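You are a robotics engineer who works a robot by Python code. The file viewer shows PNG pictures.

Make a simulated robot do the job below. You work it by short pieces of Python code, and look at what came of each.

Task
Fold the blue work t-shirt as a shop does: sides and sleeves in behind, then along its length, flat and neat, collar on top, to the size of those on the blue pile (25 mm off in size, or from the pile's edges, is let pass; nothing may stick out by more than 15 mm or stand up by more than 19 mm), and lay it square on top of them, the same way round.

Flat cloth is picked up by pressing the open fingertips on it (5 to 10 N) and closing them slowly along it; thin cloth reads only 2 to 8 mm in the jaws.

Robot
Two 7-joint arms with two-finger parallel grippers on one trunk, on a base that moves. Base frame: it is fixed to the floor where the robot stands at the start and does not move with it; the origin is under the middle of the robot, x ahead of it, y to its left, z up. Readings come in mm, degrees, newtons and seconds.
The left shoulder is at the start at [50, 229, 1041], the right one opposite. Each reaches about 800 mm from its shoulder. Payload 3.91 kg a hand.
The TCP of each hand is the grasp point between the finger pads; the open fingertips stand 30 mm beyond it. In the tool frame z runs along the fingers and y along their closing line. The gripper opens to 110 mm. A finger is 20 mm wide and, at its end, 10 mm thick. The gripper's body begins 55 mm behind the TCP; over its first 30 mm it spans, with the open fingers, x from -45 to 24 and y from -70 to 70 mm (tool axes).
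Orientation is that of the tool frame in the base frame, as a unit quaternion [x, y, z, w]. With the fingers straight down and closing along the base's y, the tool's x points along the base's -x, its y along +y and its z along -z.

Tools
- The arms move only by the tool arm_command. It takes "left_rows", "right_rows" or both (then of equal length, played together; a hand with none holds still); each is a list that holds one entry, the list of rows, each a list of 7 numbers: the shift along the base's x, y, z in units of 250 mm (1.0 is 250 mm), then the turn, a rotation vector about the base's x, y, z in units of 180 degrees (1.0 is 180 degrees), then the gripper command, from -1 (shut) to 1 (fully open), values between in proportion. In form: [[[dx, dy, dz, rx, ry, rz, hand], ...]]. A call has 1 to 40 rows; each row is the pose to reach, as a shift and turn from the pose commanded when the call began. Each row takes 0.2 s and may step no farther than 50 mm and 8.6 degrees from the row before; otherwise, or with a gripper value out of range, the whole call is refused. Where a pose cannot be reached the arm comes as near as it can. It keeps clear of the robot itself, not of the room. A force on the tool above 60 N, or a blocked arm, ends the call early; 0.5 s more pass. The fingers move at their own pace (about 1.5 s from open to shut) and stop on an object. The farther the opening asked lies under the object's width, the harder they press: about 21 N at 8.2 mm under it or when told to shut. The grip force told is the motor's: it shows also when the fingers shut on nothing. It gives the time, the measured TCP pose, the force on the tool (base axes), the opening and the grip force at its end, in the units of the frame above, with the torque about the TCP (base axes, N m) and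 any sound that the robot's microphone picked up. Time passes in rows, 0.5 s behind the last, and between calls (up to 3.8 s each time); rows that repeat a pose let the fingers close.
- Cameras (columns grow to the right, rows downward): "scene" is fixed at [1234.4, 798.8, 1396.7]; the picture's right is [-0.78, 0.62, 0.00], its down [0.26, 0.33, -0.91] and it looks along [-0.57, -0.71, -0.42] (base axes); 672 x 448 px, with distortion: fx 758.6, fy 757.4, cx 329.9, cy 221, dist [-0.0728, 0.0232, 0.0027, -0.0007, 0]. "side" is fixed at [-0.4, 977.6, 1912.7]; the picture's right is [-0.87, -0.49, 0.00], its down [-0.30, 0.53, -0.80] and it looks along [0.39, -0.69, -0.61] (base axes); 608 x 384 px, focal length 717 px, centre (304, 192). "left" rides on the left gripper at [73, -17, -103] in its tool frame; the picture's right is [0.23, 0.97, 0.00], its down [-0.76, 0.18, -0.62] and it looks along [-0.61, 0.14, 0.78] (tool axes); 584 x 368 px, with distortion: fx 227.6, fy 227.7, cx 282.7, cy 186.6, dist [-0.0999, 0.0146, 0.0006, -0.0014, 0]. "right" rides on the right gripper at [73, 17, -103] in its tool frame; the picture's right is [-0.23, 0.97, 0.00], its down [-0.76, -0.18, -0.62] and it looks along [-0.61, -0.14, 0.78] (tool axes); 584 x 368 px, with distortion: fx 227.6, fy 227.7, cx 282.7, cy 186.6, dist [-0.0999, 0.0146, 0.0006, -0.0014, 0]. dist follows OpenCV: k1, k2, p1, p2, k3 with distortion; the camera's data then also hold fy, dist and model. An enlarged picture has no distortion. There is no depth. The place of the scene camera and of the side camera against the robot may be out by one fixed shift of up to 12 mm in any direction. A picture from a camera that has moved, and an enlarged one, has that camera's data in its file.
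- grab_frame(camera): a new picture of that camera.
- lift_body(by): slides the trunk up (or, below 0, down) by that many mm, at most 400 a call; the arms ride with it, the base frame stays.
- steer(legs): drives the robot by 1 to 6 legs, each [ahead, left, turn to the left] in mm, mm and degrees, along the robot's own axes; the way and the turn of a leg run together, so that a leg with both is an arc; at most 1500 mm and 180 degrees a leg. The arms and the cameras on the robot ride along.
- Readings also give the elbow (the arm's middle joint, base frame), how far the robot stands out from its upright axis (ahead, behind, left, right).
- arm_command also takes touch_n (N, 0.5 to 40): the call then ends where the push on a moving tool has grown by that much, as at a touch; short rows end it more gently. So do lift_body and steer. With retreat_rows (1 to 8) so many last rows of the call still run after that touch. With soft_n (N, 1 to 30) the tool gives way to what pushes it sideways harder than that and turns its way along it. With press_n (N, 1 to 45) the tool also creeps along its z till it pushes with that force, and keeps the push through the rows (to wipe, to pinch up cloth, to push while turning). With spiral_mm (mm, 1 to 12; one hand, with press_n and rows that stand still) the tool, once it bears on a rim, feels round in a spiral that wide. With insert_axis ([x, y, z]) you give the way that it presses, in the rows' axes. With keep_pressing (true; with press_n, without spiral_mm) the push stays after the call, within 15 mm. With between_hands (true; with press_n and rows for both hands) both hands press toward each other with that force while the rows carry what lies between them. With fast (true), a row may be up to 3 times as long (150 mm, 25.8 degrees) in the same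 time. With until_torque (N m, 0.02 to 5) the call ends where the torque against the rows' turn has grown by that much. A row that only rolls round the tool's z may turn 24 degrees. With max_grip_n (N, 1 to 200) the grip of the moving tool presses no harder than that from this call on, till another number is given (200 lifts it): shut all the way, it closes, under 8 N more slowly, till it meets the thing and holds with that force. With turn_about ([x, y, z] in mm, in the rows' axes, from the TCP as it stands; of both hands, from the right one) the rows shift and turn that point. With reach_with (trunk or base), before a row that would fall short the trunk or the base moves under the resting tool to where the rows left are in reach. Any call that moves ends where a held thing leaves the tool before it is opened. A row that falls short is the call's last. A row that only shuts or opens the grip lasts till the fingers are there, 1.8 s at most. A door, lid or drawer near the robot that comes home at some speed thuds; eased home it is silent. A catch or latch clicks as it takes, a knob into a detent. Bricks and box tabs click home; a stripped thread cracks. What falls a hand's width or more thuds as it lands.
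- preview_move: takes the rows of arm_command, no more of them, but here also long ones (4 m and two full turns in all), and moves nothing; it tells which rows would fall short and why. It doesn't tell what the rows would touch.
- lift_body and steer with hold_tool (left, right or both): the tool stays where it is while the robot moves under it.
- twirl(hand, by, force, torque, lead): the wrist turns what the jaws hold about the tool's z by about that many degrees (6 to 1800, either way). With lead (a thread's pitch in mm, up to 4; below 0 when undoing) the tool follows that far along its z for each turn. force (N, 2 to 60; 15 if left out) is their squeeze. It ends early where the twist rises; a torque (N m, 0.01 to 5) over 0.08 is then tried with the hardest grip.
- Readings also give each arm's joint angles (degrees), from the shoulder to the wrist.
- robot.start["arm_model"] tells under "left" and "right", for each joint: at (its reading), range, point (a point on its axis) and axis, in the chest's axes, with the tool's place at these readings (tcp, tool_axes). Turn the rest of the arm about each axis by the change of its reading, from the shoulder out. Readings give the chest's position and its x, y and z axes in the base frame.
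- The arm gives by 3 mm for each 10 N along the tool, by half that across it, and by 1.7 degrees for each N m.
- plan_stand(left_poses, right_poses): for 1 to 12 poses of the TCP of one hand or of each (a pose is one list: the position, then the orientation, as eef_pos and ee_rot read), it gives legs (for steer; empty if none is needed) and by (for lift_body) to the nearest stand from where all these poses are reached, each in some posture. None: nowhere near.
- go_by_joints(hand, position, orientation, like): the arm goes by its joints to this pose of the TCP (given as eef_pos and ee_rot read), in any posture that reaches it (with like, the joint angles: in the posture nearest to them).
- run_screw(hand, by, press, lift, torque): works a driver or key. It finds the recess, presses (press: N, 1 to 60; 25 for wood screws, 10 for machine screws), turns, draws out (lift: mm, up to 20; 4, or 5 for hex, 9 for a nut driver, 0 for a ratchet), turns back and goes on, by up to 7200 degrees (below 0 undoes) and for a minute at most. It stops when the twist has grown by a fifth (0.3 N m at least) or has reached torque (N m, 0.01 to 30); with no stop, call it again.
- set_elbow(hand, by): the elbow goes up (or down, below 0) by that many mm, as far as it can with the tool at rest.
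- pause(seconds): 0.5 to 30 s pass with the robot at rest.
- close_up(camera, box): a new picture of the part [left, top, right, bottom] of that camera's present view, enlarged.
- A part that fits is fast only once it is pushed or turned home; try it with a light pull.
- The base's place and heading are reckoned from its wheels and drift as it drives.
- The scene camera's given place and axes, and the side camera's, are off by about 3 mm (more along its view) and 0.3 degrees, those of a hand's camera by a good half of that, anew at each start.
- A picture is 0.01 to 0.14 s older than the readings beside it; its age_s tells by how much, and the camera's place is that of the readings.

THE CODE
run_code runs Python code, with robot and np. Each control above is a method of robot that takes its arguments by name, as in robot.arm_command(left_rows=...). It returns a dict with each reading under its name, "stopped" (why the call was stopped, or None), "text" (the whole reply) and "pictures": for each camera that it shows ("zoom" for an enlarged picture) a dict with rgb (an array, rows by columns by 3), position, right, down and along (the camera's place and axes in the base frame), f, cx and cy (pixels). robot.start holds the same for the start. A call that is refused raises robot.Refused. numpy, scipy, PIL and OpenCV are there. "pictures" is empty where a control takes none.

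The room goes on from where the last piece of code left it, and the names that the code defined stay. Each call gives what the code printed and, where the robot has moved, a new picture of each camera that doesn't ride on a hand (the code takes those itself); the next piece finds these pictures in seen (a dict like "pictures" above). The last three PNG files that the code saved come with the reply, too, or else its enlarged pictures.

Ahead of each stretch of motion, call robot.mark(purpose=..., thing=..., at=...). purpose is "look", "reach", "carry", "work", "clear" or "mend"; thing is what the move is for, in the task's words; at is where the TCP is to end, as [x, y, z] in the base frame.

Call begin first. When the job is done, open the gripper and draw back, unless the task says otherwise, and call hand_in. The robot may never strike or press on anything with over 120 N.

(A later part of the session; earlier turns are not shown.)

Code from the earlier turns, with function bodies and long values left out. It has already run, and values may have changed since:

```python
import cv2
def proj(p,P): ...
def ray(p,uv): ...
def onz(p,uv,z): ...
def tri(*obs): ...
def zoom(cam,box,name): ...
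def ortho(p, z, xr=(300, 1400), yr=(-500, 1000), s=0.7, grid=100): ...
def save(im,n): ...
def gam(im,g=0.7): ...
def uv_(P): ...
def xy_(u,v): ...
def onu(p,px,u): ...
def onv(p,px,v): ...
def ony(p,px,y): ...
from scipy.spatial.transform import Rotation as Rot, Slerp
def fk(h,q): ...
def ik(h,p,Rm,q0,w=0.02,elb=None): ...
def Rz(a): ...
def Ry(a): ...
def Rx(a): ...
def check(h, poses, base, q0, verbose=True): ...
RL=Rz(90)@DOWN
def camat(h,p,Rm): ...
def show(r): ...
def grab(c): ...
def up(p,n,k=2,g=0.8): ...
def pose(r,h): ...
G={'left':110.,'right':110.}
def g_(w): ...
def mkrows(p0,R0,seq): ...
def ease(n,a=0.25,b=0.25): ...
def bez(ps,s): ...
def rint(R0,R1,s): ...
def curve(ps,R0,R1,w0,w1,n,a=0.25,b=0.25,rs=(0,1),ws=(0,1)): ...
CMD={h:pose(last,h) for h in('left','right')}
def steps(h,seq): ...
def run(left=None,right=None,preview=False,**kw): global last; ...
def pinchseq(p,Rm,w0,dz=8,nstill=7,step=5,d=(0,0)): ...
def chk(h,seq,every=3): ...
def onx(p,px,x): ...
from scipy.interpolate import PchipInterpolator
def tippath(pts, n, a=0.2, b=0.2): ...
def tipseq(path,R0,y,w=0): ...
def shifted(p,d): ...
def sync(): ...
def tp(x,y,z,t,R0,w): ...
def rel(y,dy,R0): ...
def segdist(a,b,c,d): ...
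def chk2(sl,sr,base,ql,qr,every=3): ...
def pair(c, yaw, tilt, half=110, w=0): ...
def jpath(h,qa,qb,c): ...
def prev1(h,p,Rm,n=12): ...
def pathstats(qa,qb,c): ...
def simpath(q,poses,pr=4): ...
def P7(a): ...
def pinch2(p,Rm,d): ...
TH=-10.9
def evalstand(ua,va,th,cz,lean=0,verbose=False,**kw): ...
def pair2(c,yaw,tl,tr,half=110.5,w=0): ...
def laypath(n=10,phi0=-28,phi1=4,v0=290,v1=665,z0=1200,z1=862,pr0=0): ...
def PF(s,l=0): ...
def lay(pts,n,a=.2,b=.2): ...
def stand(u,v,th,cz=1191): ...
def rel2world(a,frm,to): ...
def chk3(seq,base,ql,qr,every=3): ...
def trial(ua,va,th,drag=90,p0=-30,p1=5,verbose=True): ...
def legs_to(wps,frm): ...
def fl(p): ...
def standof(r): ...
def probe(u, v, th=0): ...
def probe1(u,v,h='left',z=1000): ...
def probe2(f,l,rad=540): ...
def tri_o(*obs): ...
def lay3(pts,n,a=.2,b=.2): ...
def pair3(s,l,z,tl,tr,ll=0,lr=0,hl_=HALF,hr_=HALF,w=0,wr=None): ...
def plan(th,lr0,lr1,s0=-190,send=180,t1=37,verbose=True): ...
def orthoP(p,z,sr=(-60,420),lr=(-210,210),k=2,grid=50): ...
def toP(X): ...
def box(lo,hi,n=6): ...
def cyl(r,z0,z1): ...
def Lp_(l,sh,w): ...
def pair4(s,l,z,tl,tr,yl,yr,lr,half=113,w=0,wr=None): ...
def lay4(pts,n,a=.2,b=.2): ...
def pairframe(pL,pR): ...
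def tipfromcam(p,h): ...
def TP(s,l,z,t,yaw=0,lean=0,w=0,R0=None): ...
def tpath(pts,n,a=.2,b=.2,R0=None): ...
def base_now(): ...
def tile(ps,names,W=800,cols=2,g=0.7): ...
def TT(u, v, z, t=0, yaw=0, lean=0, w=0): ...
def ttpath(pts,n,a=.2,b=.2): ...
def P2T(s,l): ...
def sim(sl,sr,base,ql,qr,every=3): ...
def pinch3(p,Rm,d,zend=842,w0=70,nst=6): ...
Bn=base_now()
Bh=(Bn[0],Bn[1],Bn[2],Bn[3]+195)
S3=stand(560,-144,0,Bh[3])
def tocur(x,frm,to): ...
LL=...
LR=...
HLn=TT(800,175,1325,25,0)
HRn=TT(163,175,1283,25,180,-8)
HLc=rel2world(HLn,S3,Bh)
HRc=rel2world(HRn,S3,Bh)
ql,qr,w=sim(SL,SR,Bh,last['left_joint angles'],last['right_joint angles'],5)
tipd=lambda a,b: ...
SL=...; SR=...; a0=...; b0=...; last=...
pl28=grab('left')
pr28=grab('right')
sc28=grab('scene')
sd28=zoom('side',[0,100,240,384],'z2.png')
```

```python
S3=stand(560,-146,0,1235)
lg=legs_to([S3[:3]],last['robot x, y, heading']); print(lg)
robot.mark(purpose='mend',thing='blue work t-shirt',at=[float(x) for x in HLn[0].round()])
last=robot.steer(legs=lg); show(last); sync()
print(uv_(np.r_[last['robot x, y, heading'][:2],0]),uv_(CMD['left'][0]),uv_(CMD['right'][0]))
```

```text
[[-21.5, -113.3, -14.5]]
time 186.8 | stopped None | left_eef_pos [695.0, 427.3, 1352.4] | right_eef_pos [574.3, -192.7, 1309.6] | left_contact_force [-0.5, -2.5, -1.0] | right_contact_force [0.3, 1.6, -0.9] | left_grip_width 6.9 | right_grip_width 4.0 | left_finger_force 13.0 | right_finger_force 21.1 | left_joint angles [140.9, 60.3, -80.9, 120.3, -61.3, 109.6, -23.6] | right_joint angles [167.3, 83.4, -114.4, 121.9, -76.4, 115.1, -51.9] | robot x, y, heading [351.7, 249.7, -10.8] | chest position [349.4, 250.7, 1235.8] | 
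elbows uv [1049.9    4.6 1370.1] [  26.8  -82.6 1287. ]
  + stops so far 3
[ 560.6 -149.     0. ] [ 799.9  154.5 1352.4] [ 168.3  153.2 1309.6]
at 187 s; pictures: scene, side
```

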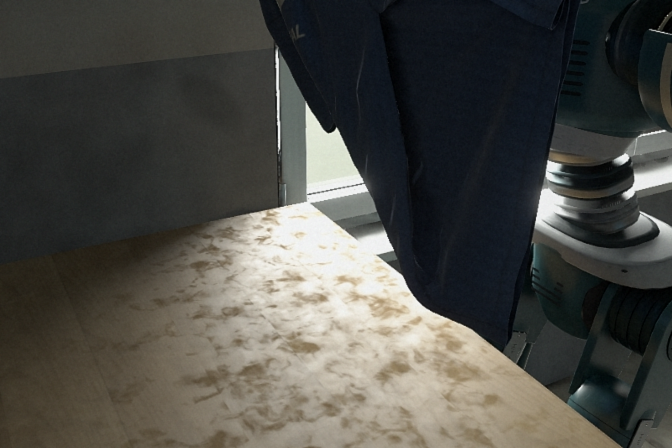

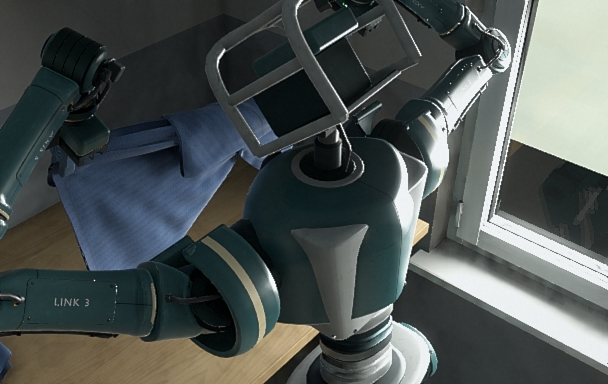

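```python
def cur_tt(h):
    p,Rm=CMD[h]; tip=uv_(p+30*Rm[:,2]); A=Rz(-TH)@Rm@RL.T
    e=Rot.from_matrix(A).as_euler('YXZ',degrees=True)
    return (tip[0],tip[1],tip[2],-e[0],e[2]%360 if e[2]<-90 else e[2],e[1],G[h])
print(np.round(cur_tt('left')),np.round(cur_tt('right')))
def rod(Lp,Rp,n,a=.2,b=.2,D=None):
    # interpolate both hands by a common parameter; keep tip distance at D(e) by moving both along the line
    Lp=np.array(Lp,float);Rp=np.array(Rp,float)
    L=np.r_[0,np.cumsum(np.maximum(np.linalg.norm(np.diff(Lp[:,:3],axis=0),axis=1),np.linalg.norm(np.diff(Rp[:,:3],axis=0),axis=1)))]
    e=ease(n,a,b)*L[-1]; A=PchipInterpolator(L,Lp)(e); B=PchipInterpolator(L,Rp)(e)
    dd=np.interp(e,L,np.linalg.norm(Lp[:,:3]-Rp[:,:3],axis=1))
    for x,y,k in zip(A,B,dd):
        v=x[:3]-y[:3]; m=np.linalg.norm(v); c=v/m*(k-m)/2; x[:3]+=c; y[:3]-=c
    return [TT(*x) for x in A],[TT(*y) for y in B]
Lp=[cur_tt('left'),(785,280,1400,45,0,-8,0),(700,380,1465,65,0,-15,0)]
Rp=[cur_tt('right'),(250,230,1075,18,180,15,0),(440,240,905,10,180,40,0)]
print([np.linalg.norm(np.array(a[:3])-b[:3]).round() for a,b in zip(Lp,Rp)])
SL,SR=rod(Lp,Rp,16)
ql,qr,w=sim(SL,SR,base_now(),last['left_joint angles'],last['right_joint angles'],3)
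t=run(SL,SR,preview=True)
```

```text
[ 800.  167. 1325.   25.    0.   -0.    0.] [ 164.  166. 1283.   25.  180.   -8.    0.]
[np.float64(637.0), np.float64(628.0), np.float64(633.0)]
 2 L [ 801.  180. 1370.] [140.  60. -81. 117. -67. 107. -28.] e0 el [1048.    7. 1371.] | R [ 177.  174. 1258.] [ 165.   89. -121.  125.  -79.  108.  -52.] e0 el [  23.  -84. 1257.] gap 563
 5 L [ 797.  232. 1405.] [138.  58. -81. 110. -76.  99. -35.] e0 el [1041.   17. 1375.] | R [ 213.  210. 1155.] [ 154.   92. -132.  128.  -83.   87.  -53.] e0 el [  22.  -87. 1233.] gap 595
 8 L [ 782.  279. 1433.] [136.  55. -81. 106. -84.  90. -39.] e0 el [1032.   32. 1379.] | R [ 267.  225. 1066.] [ 142.   86. -143.  128.  -83.   62.  -54.] e0 el [  24.  -67. 1252.] gap 615
11 L [ 749.  322. 1461.] [134.  49. -81. 101. -92.  80. -40.] e0 el [1012.   54. 1388.] | R [342. 232. 983.] [ 119.   69. -144.  124.  -77.   32.  -55.] e0 el [  48.   16. 1282.] gap 611
14 L [ 711.  352. 1477.] [132.  43. -82.  98. -98.  73. -38.] e0 el [ 989.   74. 1397.] | R [415. 236. 931.] [ 101.   55. -136.  117.  -71.   17.  -57.] e0 el [  87.   89. 1256.] gap 595
15 L [ 708.  354. 1477.] [132.  43. -82.  98. -99.  72. -38.] e0 el [ 987.   76. 1398.] | R [421. 236. 928.] [  99.   54. -136.  117.  -71.   16.  -58.] e0 el [  90.   93. 1253.] gap 594
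left max step (np.float64(22.3), np.float64(3.6)); right max step (np.float64(39.7), np.float64(3.9)); every row is in reach
at 189 s; pictures: scene, side
```

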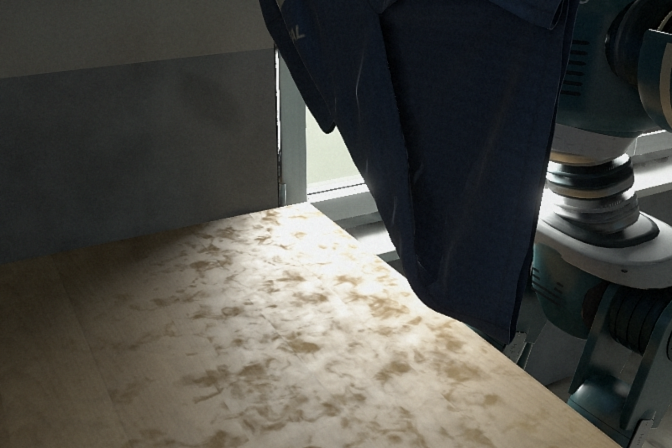

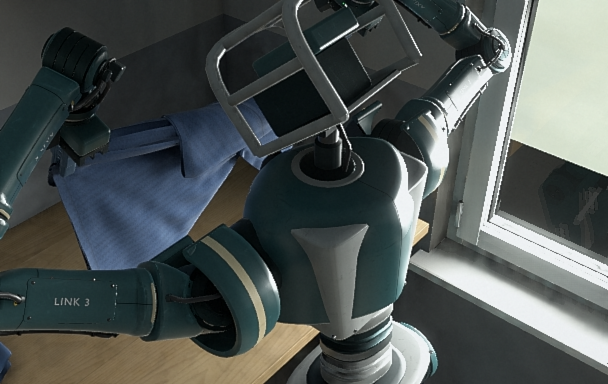

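```python
Lp=[cur_tt('left'),(780,280,1395,45,0,-8,0),(690,375,1455,65,0,-15,0)]
Rp=[cur_tt('right'),(255,230,1078,18,180,15,0),(445,240,910,10,180,40,0)]
print([np.linalg.norm(np.array(a[:3])-b[:3]).round() for a,b in zip(Lp,Rp)])
SL,SR=rod(Lp,Rp,15,.2,.12)
robot.mark(purpose='mend',thing='blue work t-shirt',at=[float(x) for x in SR[-1][0].round()])
r=run(SL,SR)
pl29=grab('left'); pr29=grab('right'); sc29=grab('scene')
save(tile([pl29,pr29],['left','right'],W=900),'o1.png')
save(gam(cv2.resize(sc29['rgb'],None,fx=2,fy=2,interpolation=cv2.INTER_CUBIC),0.5),'o2.png')
```

```text
[np.float64(637.0), np.float64(615.0), np.float64(613.0)]
left max step (np.float64(22.6), np.float64(3.7)); right max step (np.float64(40.2), np.float64(4.0)); 
time 192.2 | stopped None | left_eef_pos [866.6, 290.5, 1467.0] | right_eef_pos [704.1, 44.9, 933.4] | left_contact_force [-0.5, -0.4, -2.3] | right_contact_force [0.4, -0.7, -0.1] | left_grip_width 6.8 | right_grip_width 3.9 | left_finger_force 13.0 | right_finger_force 21.2 | left_joint angles [130.3, 43.0, -80.7, 100.3, -100.3, 73.3, -35.1] | right_joint angles [88.6, 58.1, -120.9, 117.1, -81.4, 24.0, -50.2] | robot x, y, heading [351.6, 249.5, -10.8] | chest position [349.4, 250.9, 1236.3] | 
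elbows uv [ 986.9   80.9 1394.1] [  77.9   75.6 1221.9]
  + left joints allow a turn about the tool's z of [130.0, -210.0]
  + right joints allow a turn about the tool's z of [250.0, -120.0]
  + stops so far 3
at 193 s; pictures: scene, side, o1.png, o2.png
```

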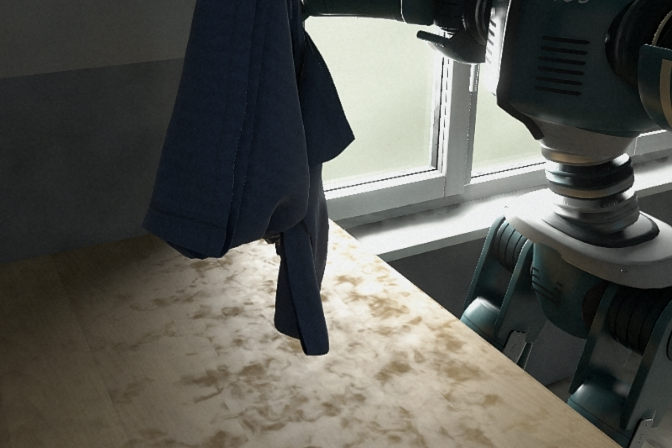

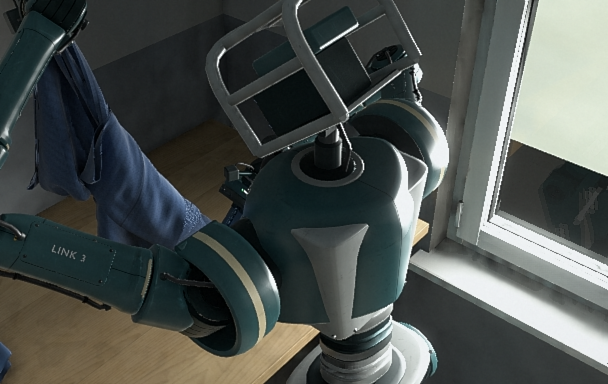

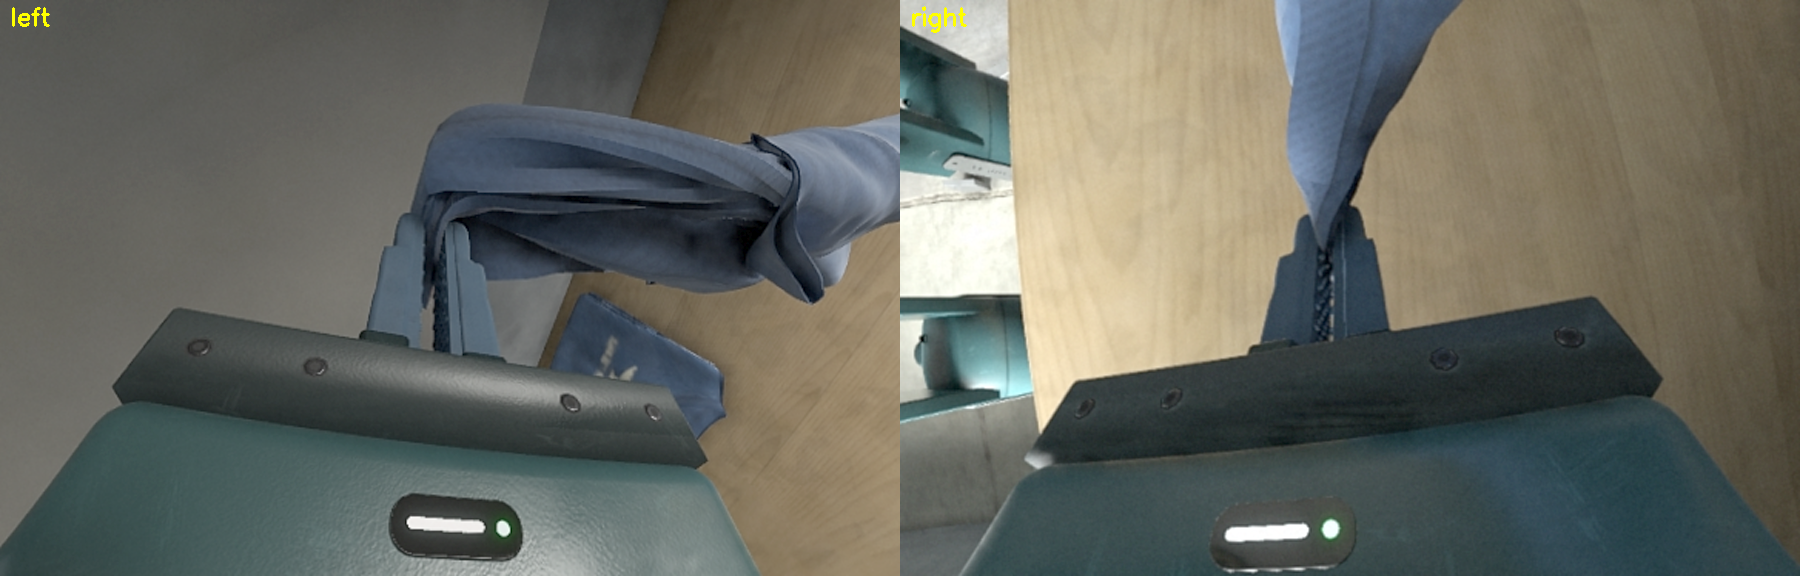

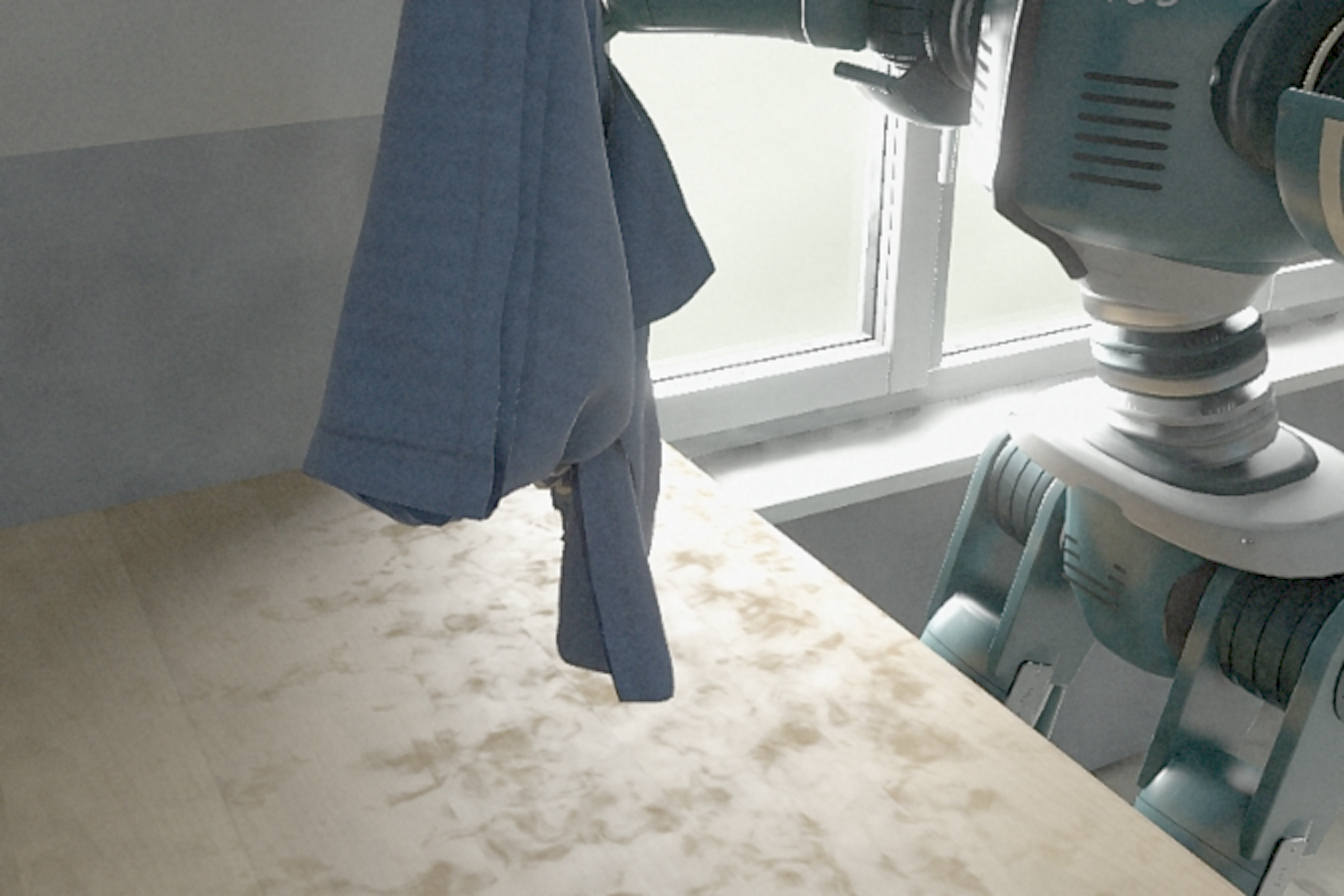

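```python
z1=zoom('side',[10,40,240,260],'z2.png'); z2=zoom('left',[400,40,584,220],'z1.png')
save(gam(cv2.resize(z1['rgb'],None,fx=2.2,fy=2.2,interpolation=cv2.INTER_CUBIC),0.6),'o1.png')
save(gam(cv2.resize(z2['rgb'],None,fx=2.2,fy=2.2,interpolation=cv2.INTER_CUBIC),0.6),'o2.png')
save(gam(cv2.resize(sd28['rgb'],None,fx=1.5,fy=1.5,interpolation=cv2.INTER_CUBIC),0.6),'o3.png')
```

```text
at 194 s; pictures: o1.png, o2.png, o3.png
```

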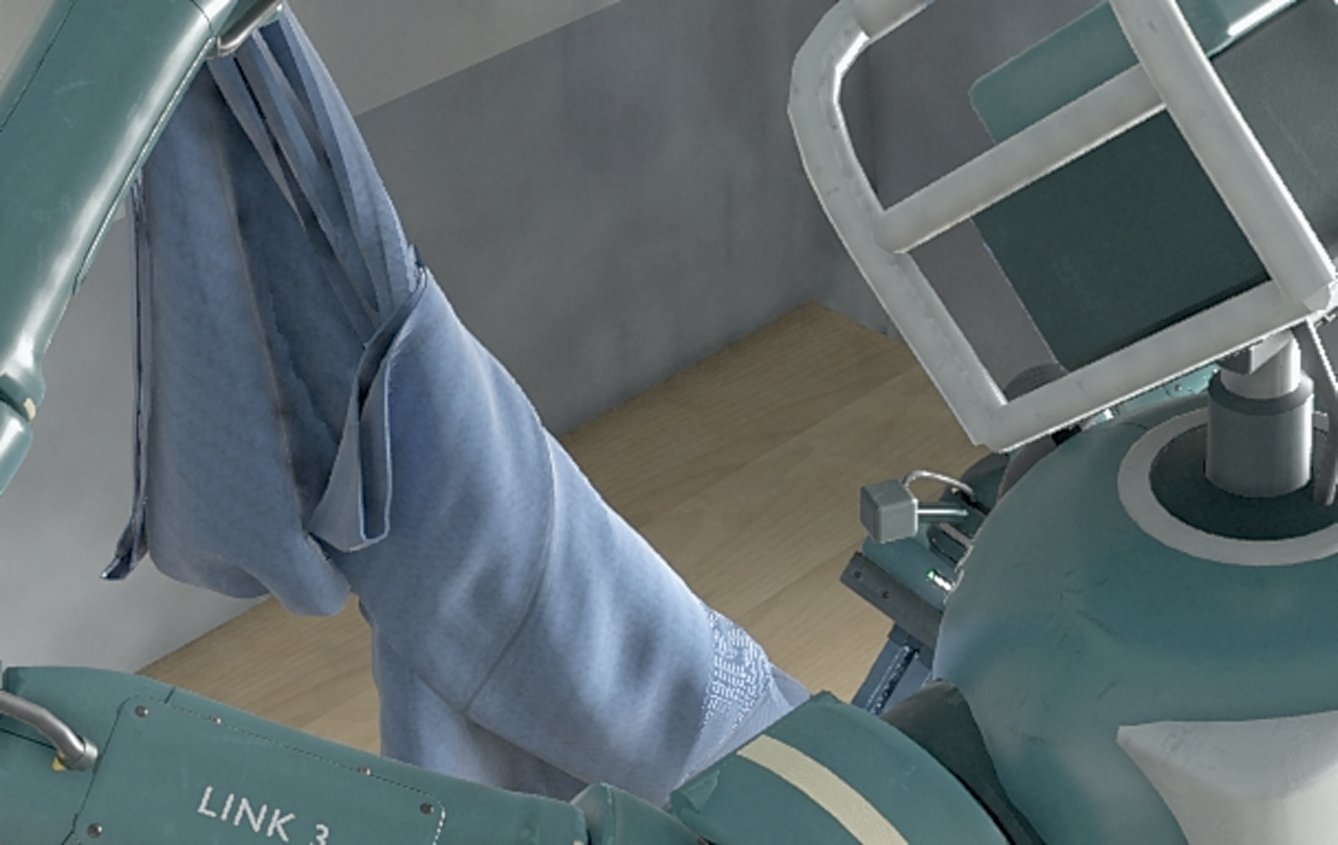

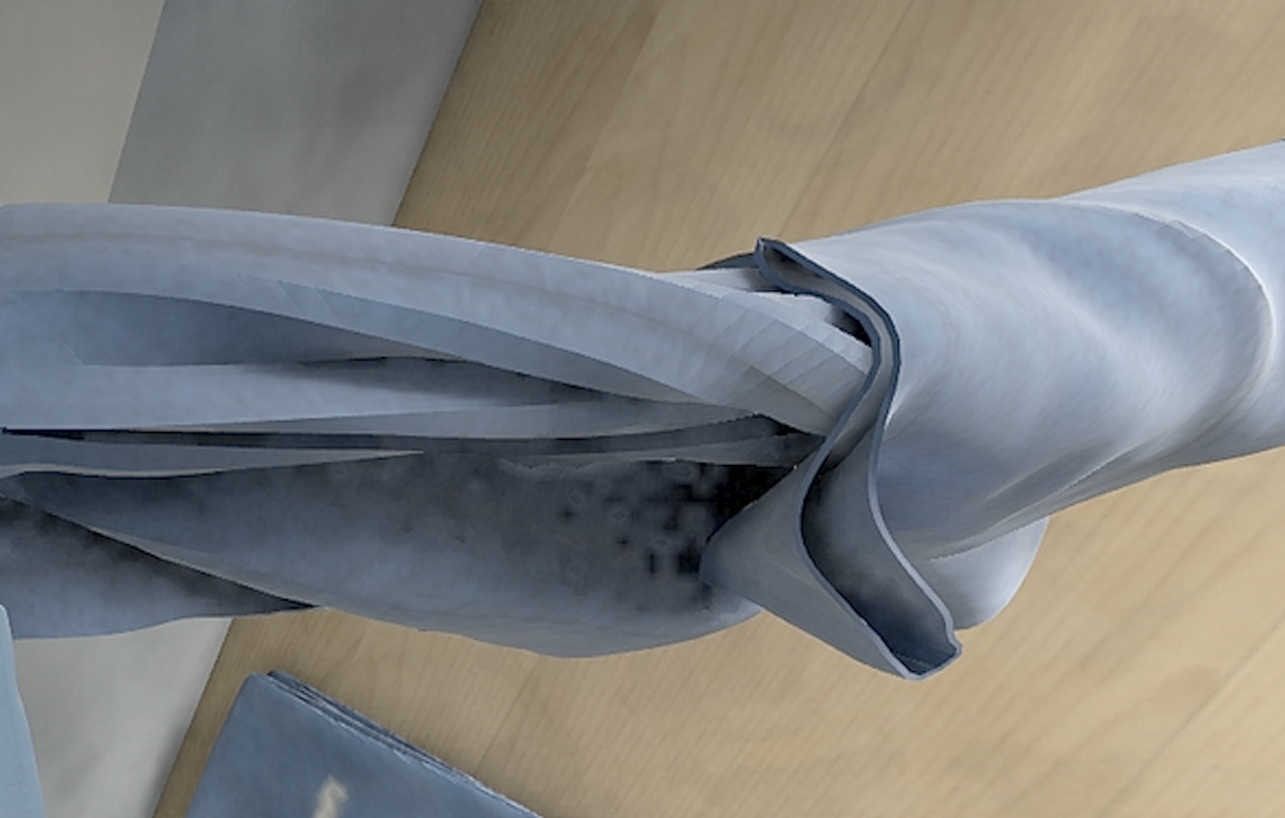

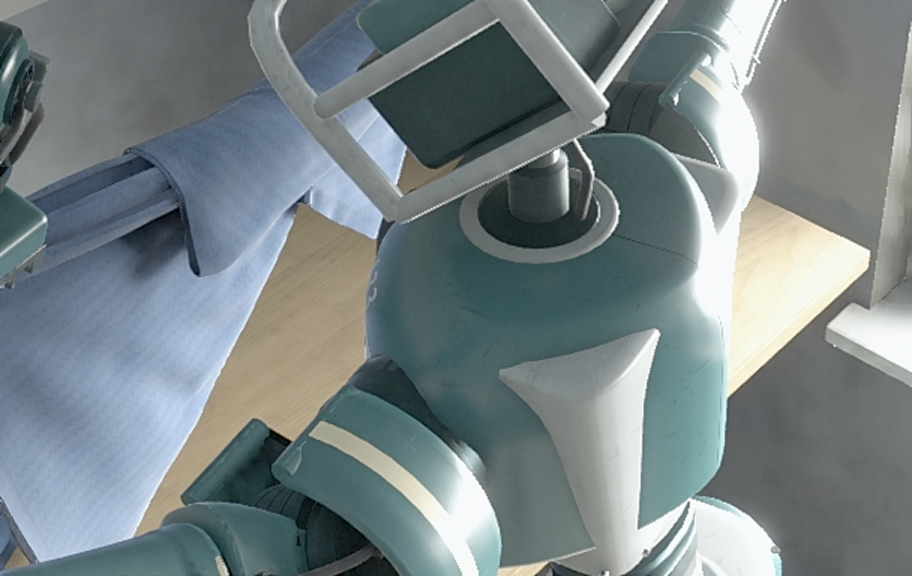

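```python
Lp=[cur_tt('left'),(650,425,1450,66,0,-20,0),(595,420,1435,62,0,-28,0)]
Rp=[cur_tt('right'),(590,225,885,28,180,38,0),(745,260,880,38,180,30,0)]
print([np.linalg.norm(np.array(a[:3])-b[:3]).round() for a,b in zip(Lp,Rp)])
SL,SR=rod(Lp,Rp,10,.2,.15)
ql,qr,w=sim(SL,SR,base_now(),last['left_joint angles'],last['right_joint angles'],2)
t=run(SL,SR,preview=True)
```

```text
[np.float64(613.0), np.float64(602.0), np.float64(597.0)]
 1 L [ 689.  367. 1467.] [ 129.   41.  -81.   97. -102.   70.  -36.] e0 el [ 978.   89. 1394.] | R [462. 226. 924.] [  80.   55. -115.  121. -113.   23.  -24.] e0 el [  89.   87. 1195.] gap 562
 3 L [ 671.  395. 1463.] [ 126.   37.  -82.   92. -103.   66.  -38.] e0 el [ 963.  105. 1391.] | R [535. 216. 910.] [  62.   44. -100.  122. -148.   37.   -1.] e0 el [ 130.  105. 1123.] gap 545
 5 L [ 650.  400. 1461.] [ 125.   35.  -81.   91. -102.   64.  -39.] e0 el [ 953.  114. 1390.] | R [607. 214. 902.] [  56.   30.  -97.  117. -162.   49.    6.] e0 el [ 196.  128. 1077.] gap 526
 7 L [ 626.  400. 1455.] [ 123.   33.  -80.   89. -100.   62.  -39.] e0 el [ 942.  123. 1388.] | R [682. 228. 900.] [  72.    9. -112.  106. -163.   53.   27.] e3 el [ 301.  190. 1133.] gap 478
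 9 L [ 609.  397. 1447.] [122.  31. -79.  89. -98.  61. -39.] e0 el [ 936.  128. 1386.] | R [730. 244. 900.] [  71.   -1. -111.   96. -162.   56.   26.] e0 el [ 355.  190. 1130.] gap 446
left max step (np.float64(18.5), np.float64(2.5)); right max step (np.float64(38.6), np.float64(4.9)); right hand would fall short: row 7, 8, 9 (row 7: joint 5 at its end (1 is at the shoulder); short by 3.0 mm and 0.0 degrees; another posture of the arm reaches the last pose; with reach_with the robot looks for a place from which the rows are in reach)
at 194 s; pictures: scene, side
```

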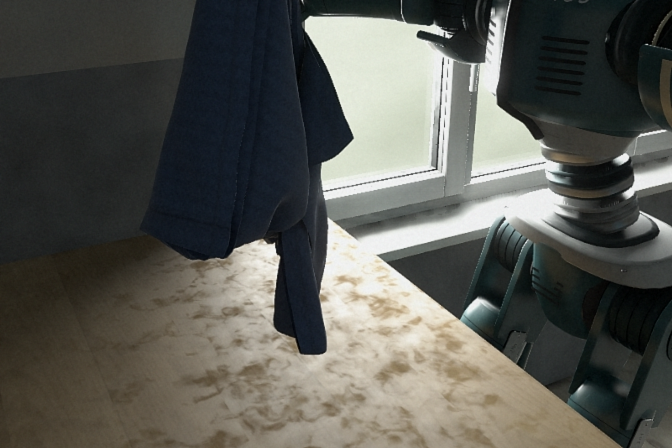

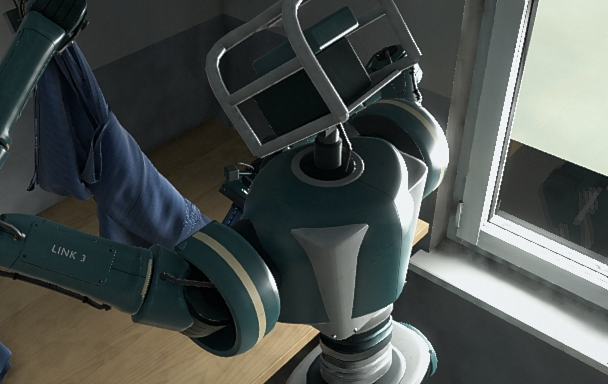

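```python
for (t1,l1,t2,l2) in[(10,42,12,45),(12,50,20,55),(12,35,20,32)]:
    Rp=[cur_tt('right'),(590,230,885,t1,180,l1,0),(745,265,880,t2,180,l2,0)]
    SL,SR=rod(Lp,Rp,10,.2,.15)
    ql,qr,w=sim(SL,SR,base_now(),last['left_joint angles'],last['right_joint angles'],5)
    t=run(SL,SR,preview=True)
```

```text
4 L [ 660.  399. 1461.] [ 125.   36.  -81.   91. -102.   65.  -38.] e0 el [ 957.  110. 1390.] | R [570. 226. 907.] [  74.   36. -109.  112. -120.   27.   -6.] e0 el [ 168.  151. 1158.] gap 509
 9 L [ 609.  397. 1447.] [122.  31. -79.  89. -98.  61. -39.] e0 el [ 936.  128. 1386.] | R [724. 261. 901.] [  70.    8. -104.   88. -120.   28.   -3.] e0 el [ 307.  188. 1125.] gap 438
left max step (np.float64(18.5), np.float64(2.5)); right max step (np.float64(37.5), np.float64(1.0)); every row is in reach
 4 L [ 660.  399. 1461.] [ 125.   36.  -81.   91. -102.   65.  -38.] e0 el [ 957.  110. 1390.] | R [567. 226. 904.] [  69.   39. -108.  111. -117.   18.  -17.] e0 el [ 153.  134. 1142.] gap 537
 9 L [ 609.  397. 1447.] [122.  31. -79.  89. -98.  61. -39.] e0 el [ 936.  128. 1386.] | R [720. 259. 896.] [  59.   13.  -97.   89. -132.   20.  -11.] e0 el [ 281.  160. 1077.] gap 482
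left max step (np.float64(18.5), np.float64(2.5)); right max step (np.float64(37.4), np.float64(2.8)); every row is in reach
 4 L [ 660.  399. 1461.] [ 125.   36.  -81.   91. -102.   65.  -38.] e0 el [ 957.  110. 1390.] | R [572. 225. 909.] [  76.   33. -109.  114. -127.   37.    2.] e0 el [ 182.  161. 1163.] gap 491
 9 L [ 609.  397. 1447.] [122.  31. -79.  89. -98.  61. -39.] e0 el [ 936.  128. 1386.] | R [729. 256. 904.] [  72.    2. -104.   90. -134.   46.    9.] e0 el [ 339.  193. 1136.] gap 422
left max step (np.float64(18.5), np.float64(2.5)); right max step (np.float64(37.7), np.float64(2.4)); every row is in reach
at 194 s; pictures: scene, side
```

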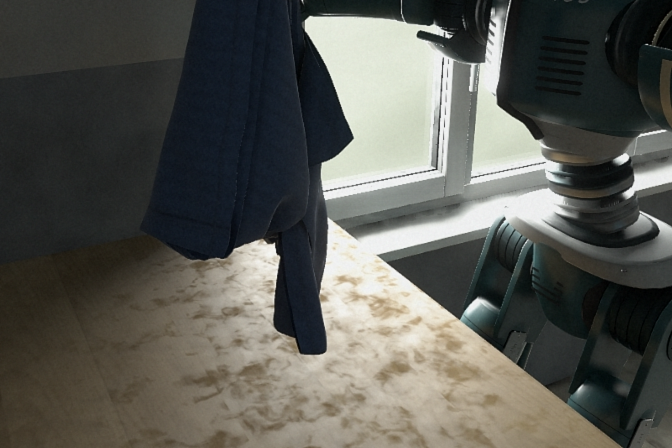

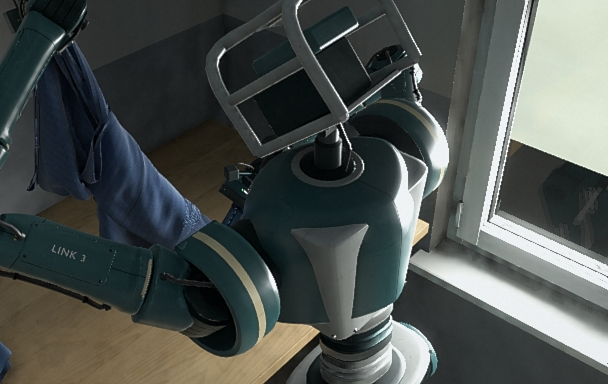

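```python
Rp=[cur_tt('right'),(590,220,888,12,215,50,0),(740,250,885,20,245,55,0)]
print([np.linalg.norm(np.array(a[:3])-b[:3]).round() for a,b in zip(Lp,Rp)])
SL,SR=rod(Lp,Rp,11,.15,.12)
t=run(SL,SR,preview=True)
if 'every row is in reach' in t:
    robot.mark(purpose='mend',thing='blue work t-shirt',at=[float(x) for x in SR[-1][0].round()])
    r=run(SL,SR)
    pl30=grab('left'); pr30=grab('right'); sc30=grab('scene'); z1=zoom('side',[10,40,260,330],'z2.png')
    save(tile([pl30,pr30],['left','right'],W=900),'o1.png')
    save(gam(cv2.resize(sc30['rgb'],None,fx=2,fy=2,interpolation=cv2.INTER_CUBIC),0.5),'o2.png')
    save(gam(cv2.resize(z1['rgb'],None,fx=2,fy=2,interpolation=cv2.INTER_CUBIC),0.6),'o3.png')
```

```text
[np.float64(613.0), np.float64(601.0), np.float64(594.0)]
left max step (np.float64(15.8), np.float64(2.2)); right max step (np.float64(31.9), np.float64(8.2)); every row is in reach
left max step (np.float64(15.8), np.float64(2.2)); right max step (np.float64(31.9), np.float64(8.2)); 
time 197.1 | stopped None | left_eef_pos [896.1, 194.4, 1446.9] | right_eef_pos [766.5, 327.5, 902.1] | left_contact_force [-0.8, 0.8, -3.3] | right_contact_force [1.1, -1.9, 1.2] | left_grip_width 7.0 | right_grip_width 4.0 | left_finger_force 14.5 | right_finger_force 21.0 | left_joint angles [122.8, 31.7, -80.1, 88.8, -97.1, 61.1, -39.2] | right_joint angles [65.7, 13.5, -105.1, 93.5, -147.4, 17.7, -53.1] | robot x, y, heading [351.6, 249.5, -10.8] | chest position [349.4, 250.9, 1235.1] | 
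elbows uv [ 936.   127.2 1387.1] [ 277.9  174.7 1104. ]
  + left joints allow a turn about the tool's z of [130.0, -210.0]
  + right joints allow a turn about the tool's z of [210.0, -140.0]
  + stops so far 3
at 198 s; pictures: scene, side, o1.png, o2.png, o3.png
```

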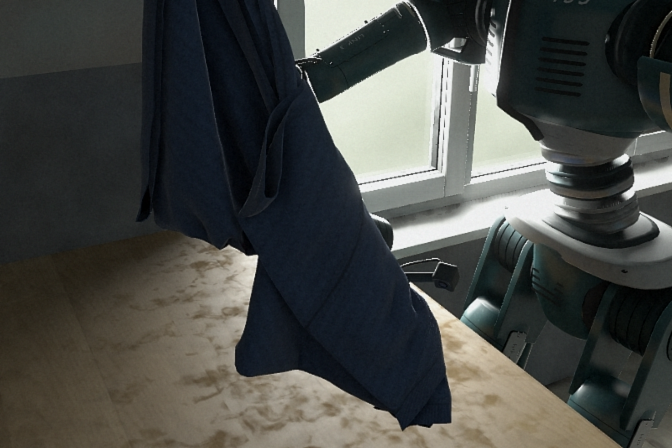

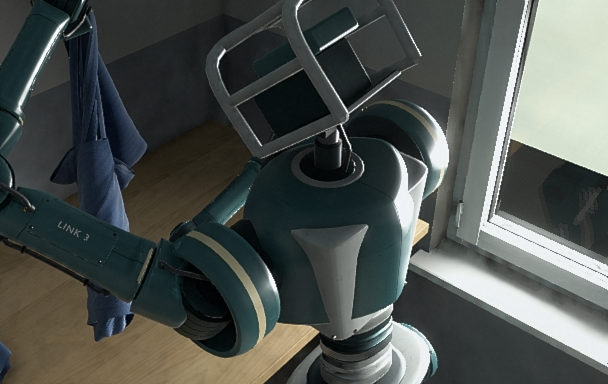

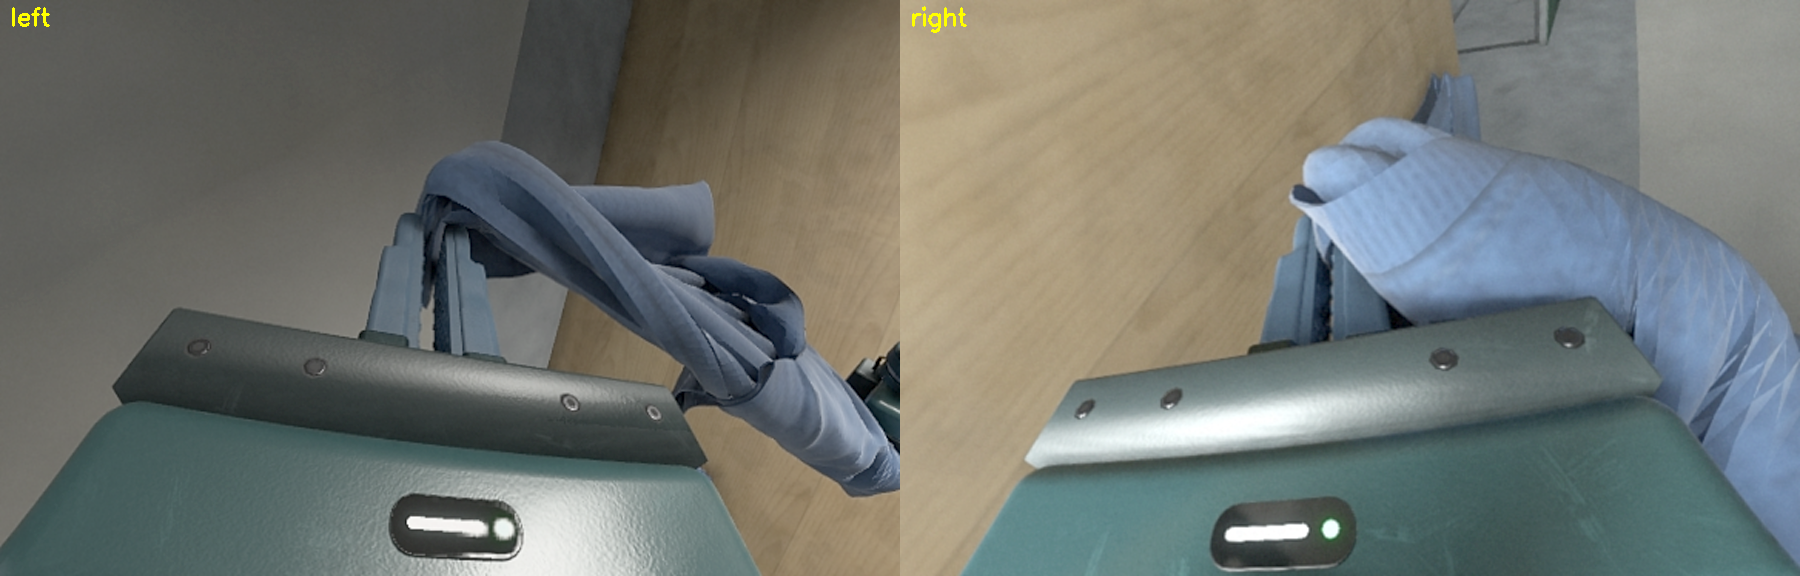

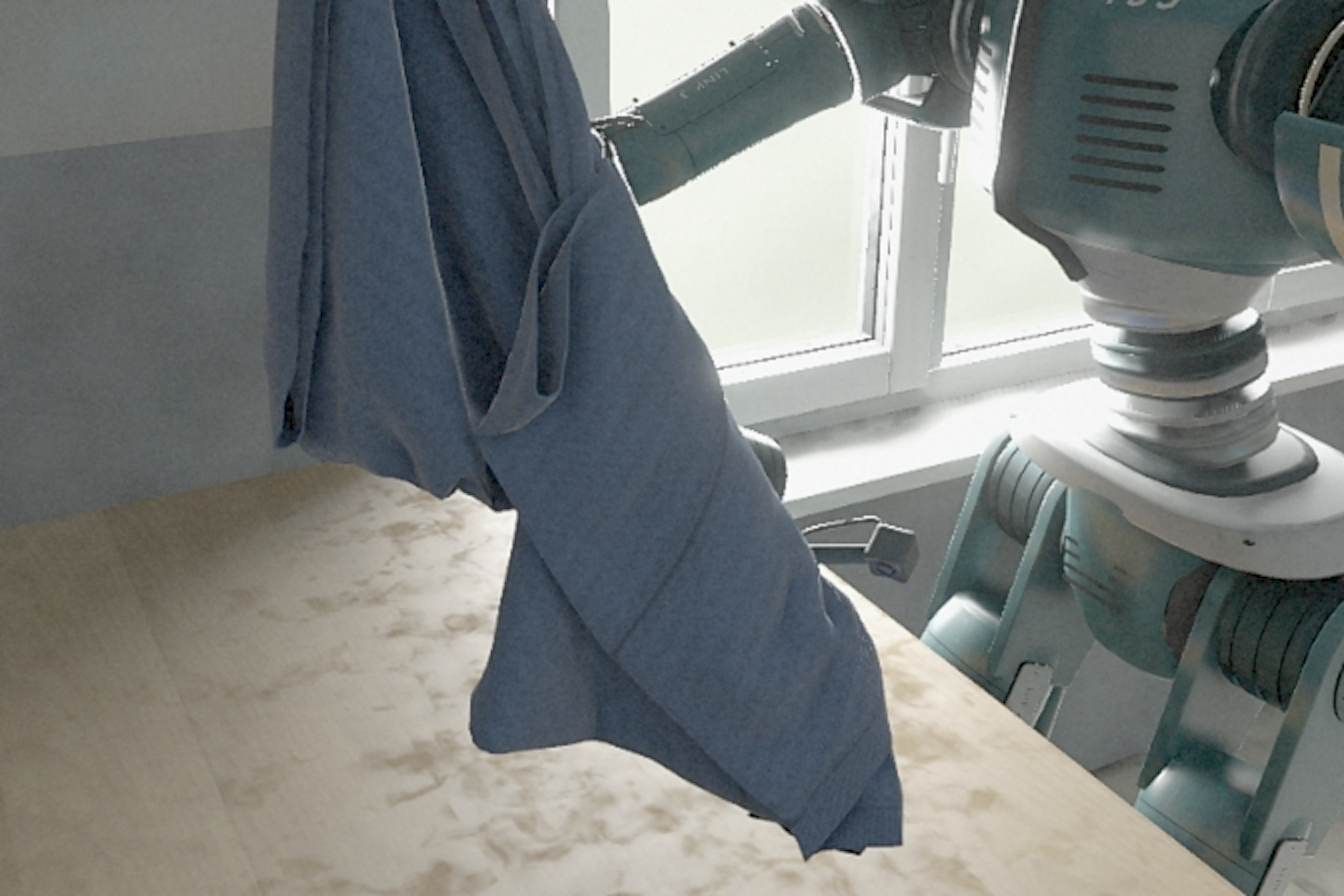

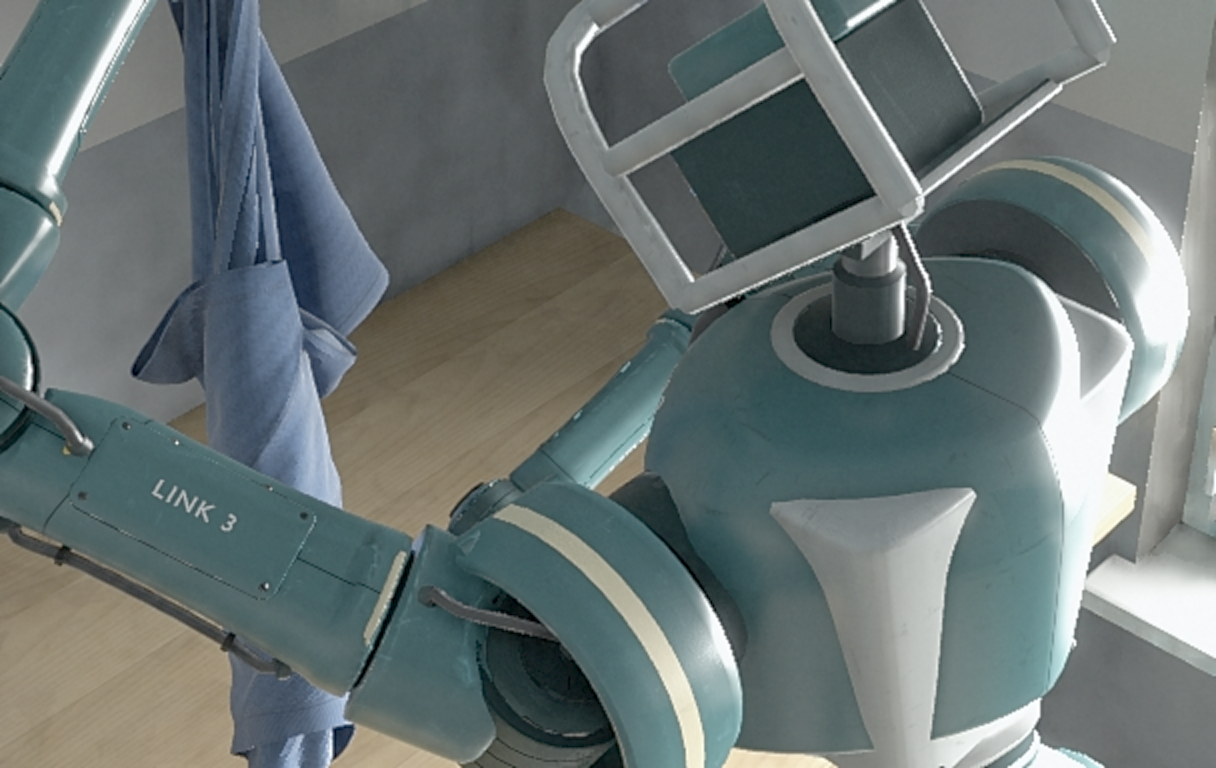

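```python
cl=cur_tt('left'); cr=cur_tt('right'); print(np.round(cl),np.round(cr))
SR=[TT(*cr[:6],22),TT(cr[0]-3,cr[1]-2,cr[2]+2,*cr[3:6],40)]
SR+=ttpath([(cr[0]-3,cr[1]-2,cr[2]+2,*cr[3:6],45),(660,200,935,20,235,55,70),(470,190,1020,25,200,55,80)],10,.15,.25)
SL=[TT(*cl)]*3+ttpath([cl,(640,390,1490,70,0,-22,0)],9)
sim(SL,SR,base_now(),last['left_joint angles'],last['right_joint angles'],4)
t=run(SL,SR,preview=True)
if 'every row is in reach' in t:
    robot.mark(purpose='mend',thing='blue work t-shirt',at=[float(x) for x in SR[-1][0].round()])
    r=run(SL,SR)
    pl31=grab('left'); pr31=grab('right'); sc31=grab('scene'); z31=zoom('side',[10,40,260,330],'z2.png')
    save(tile([pl31,pr31],['left','right'],W=900),'o1.png')
    save(gam(cv2.resize(sc31['rgb'],None,fx=2,fy=2,interpolation=cv2.INTER_CUBIC),0.5),'o2.png')
    save(gam(cv2.resize(z31['rgb'],None,fx=2,fy=2,interpolation=cv2.INTER_CUBIC),0.6),'o3.png')
```

```text
[ 595.  420. 1435.   62.   -0.  -28.    0.] [740. 250. 885.  20. 245.  55.   0.]
 3 L [ 611.  395. 1449.] [123.  32. -80.  89. -97.  61. -39.] e0 el [ 936.  126. 1388.] | R [676. 212. 928.] [  64.   23. -101.  108. -150.   24.  -49.] e0 el [ 229.  160. 1102.] gap 483
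 7 L [ 633.  378. 1477.] [ 127.   34.  -80.   92. -100.   64.  -38.] e0 el [ 950.  110. 1398.] | R [548. 186. 994.] [  71.   51. -102.  131. -135.   22.  -44.] e0 el [ 104.   97. 1164.] gap 505
11 L [ 651.  364. 1500.] [ 130.   36.  -79.   93. -101.   65.  -37.] e0 el [ 959.   97. 1404.] | R [ 445.  183. 1036.] [  83.   75. -108.  137.  -84.   18.  -78.] e0 el [  38.   -4. 1218.] gap 538
left max step (np.float64(10.4), np.float64(1.4)); right max step (np.float64(40.2), np.float64(6.3)); every row is in reach
left max step (np.float64(10.4), np.float64(1.4)); right max step (np.float64(40.2), np.float64(6.3)); 
time 203.3 | stopped None | left_eef_pos [872.3, 241.4, 1499.6] | right_eef_pos [654.9, 74.3, 1036.1] | left_contact_force [-0.4, -0.3, -1.7] | right_contact_force [0.8, -0.8, -0.7] | left_grip_width 6.8 | right_grip_width 78.9 | left_finger_force 12.9 | right_finger_force 0.1 | left_joint angles [129.4, 36.7, -79.1, 93.7, -101.5, 65.9, -37.2] | right_joint angles [87.8, 74.4, -112.6, 136.7, -82.3, 16.9, -79.7] | robot x, y, heading [351.6, 249.5, -10.8] | chest position [349.5, 250.9, 1236.1] | 
elbows uv [ 958.9   98.5 1403.9] [  38.2   -2.3 1225.1]
  + left joints allow a turn about the tool's z of [130.0, -210.0]
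  + right joints allow a turn about the tool's z of [290.0, -90.0]
  + stops so far 3
at 204 s; pictures: scene, side, o1.png, o2.png, o3.png
```

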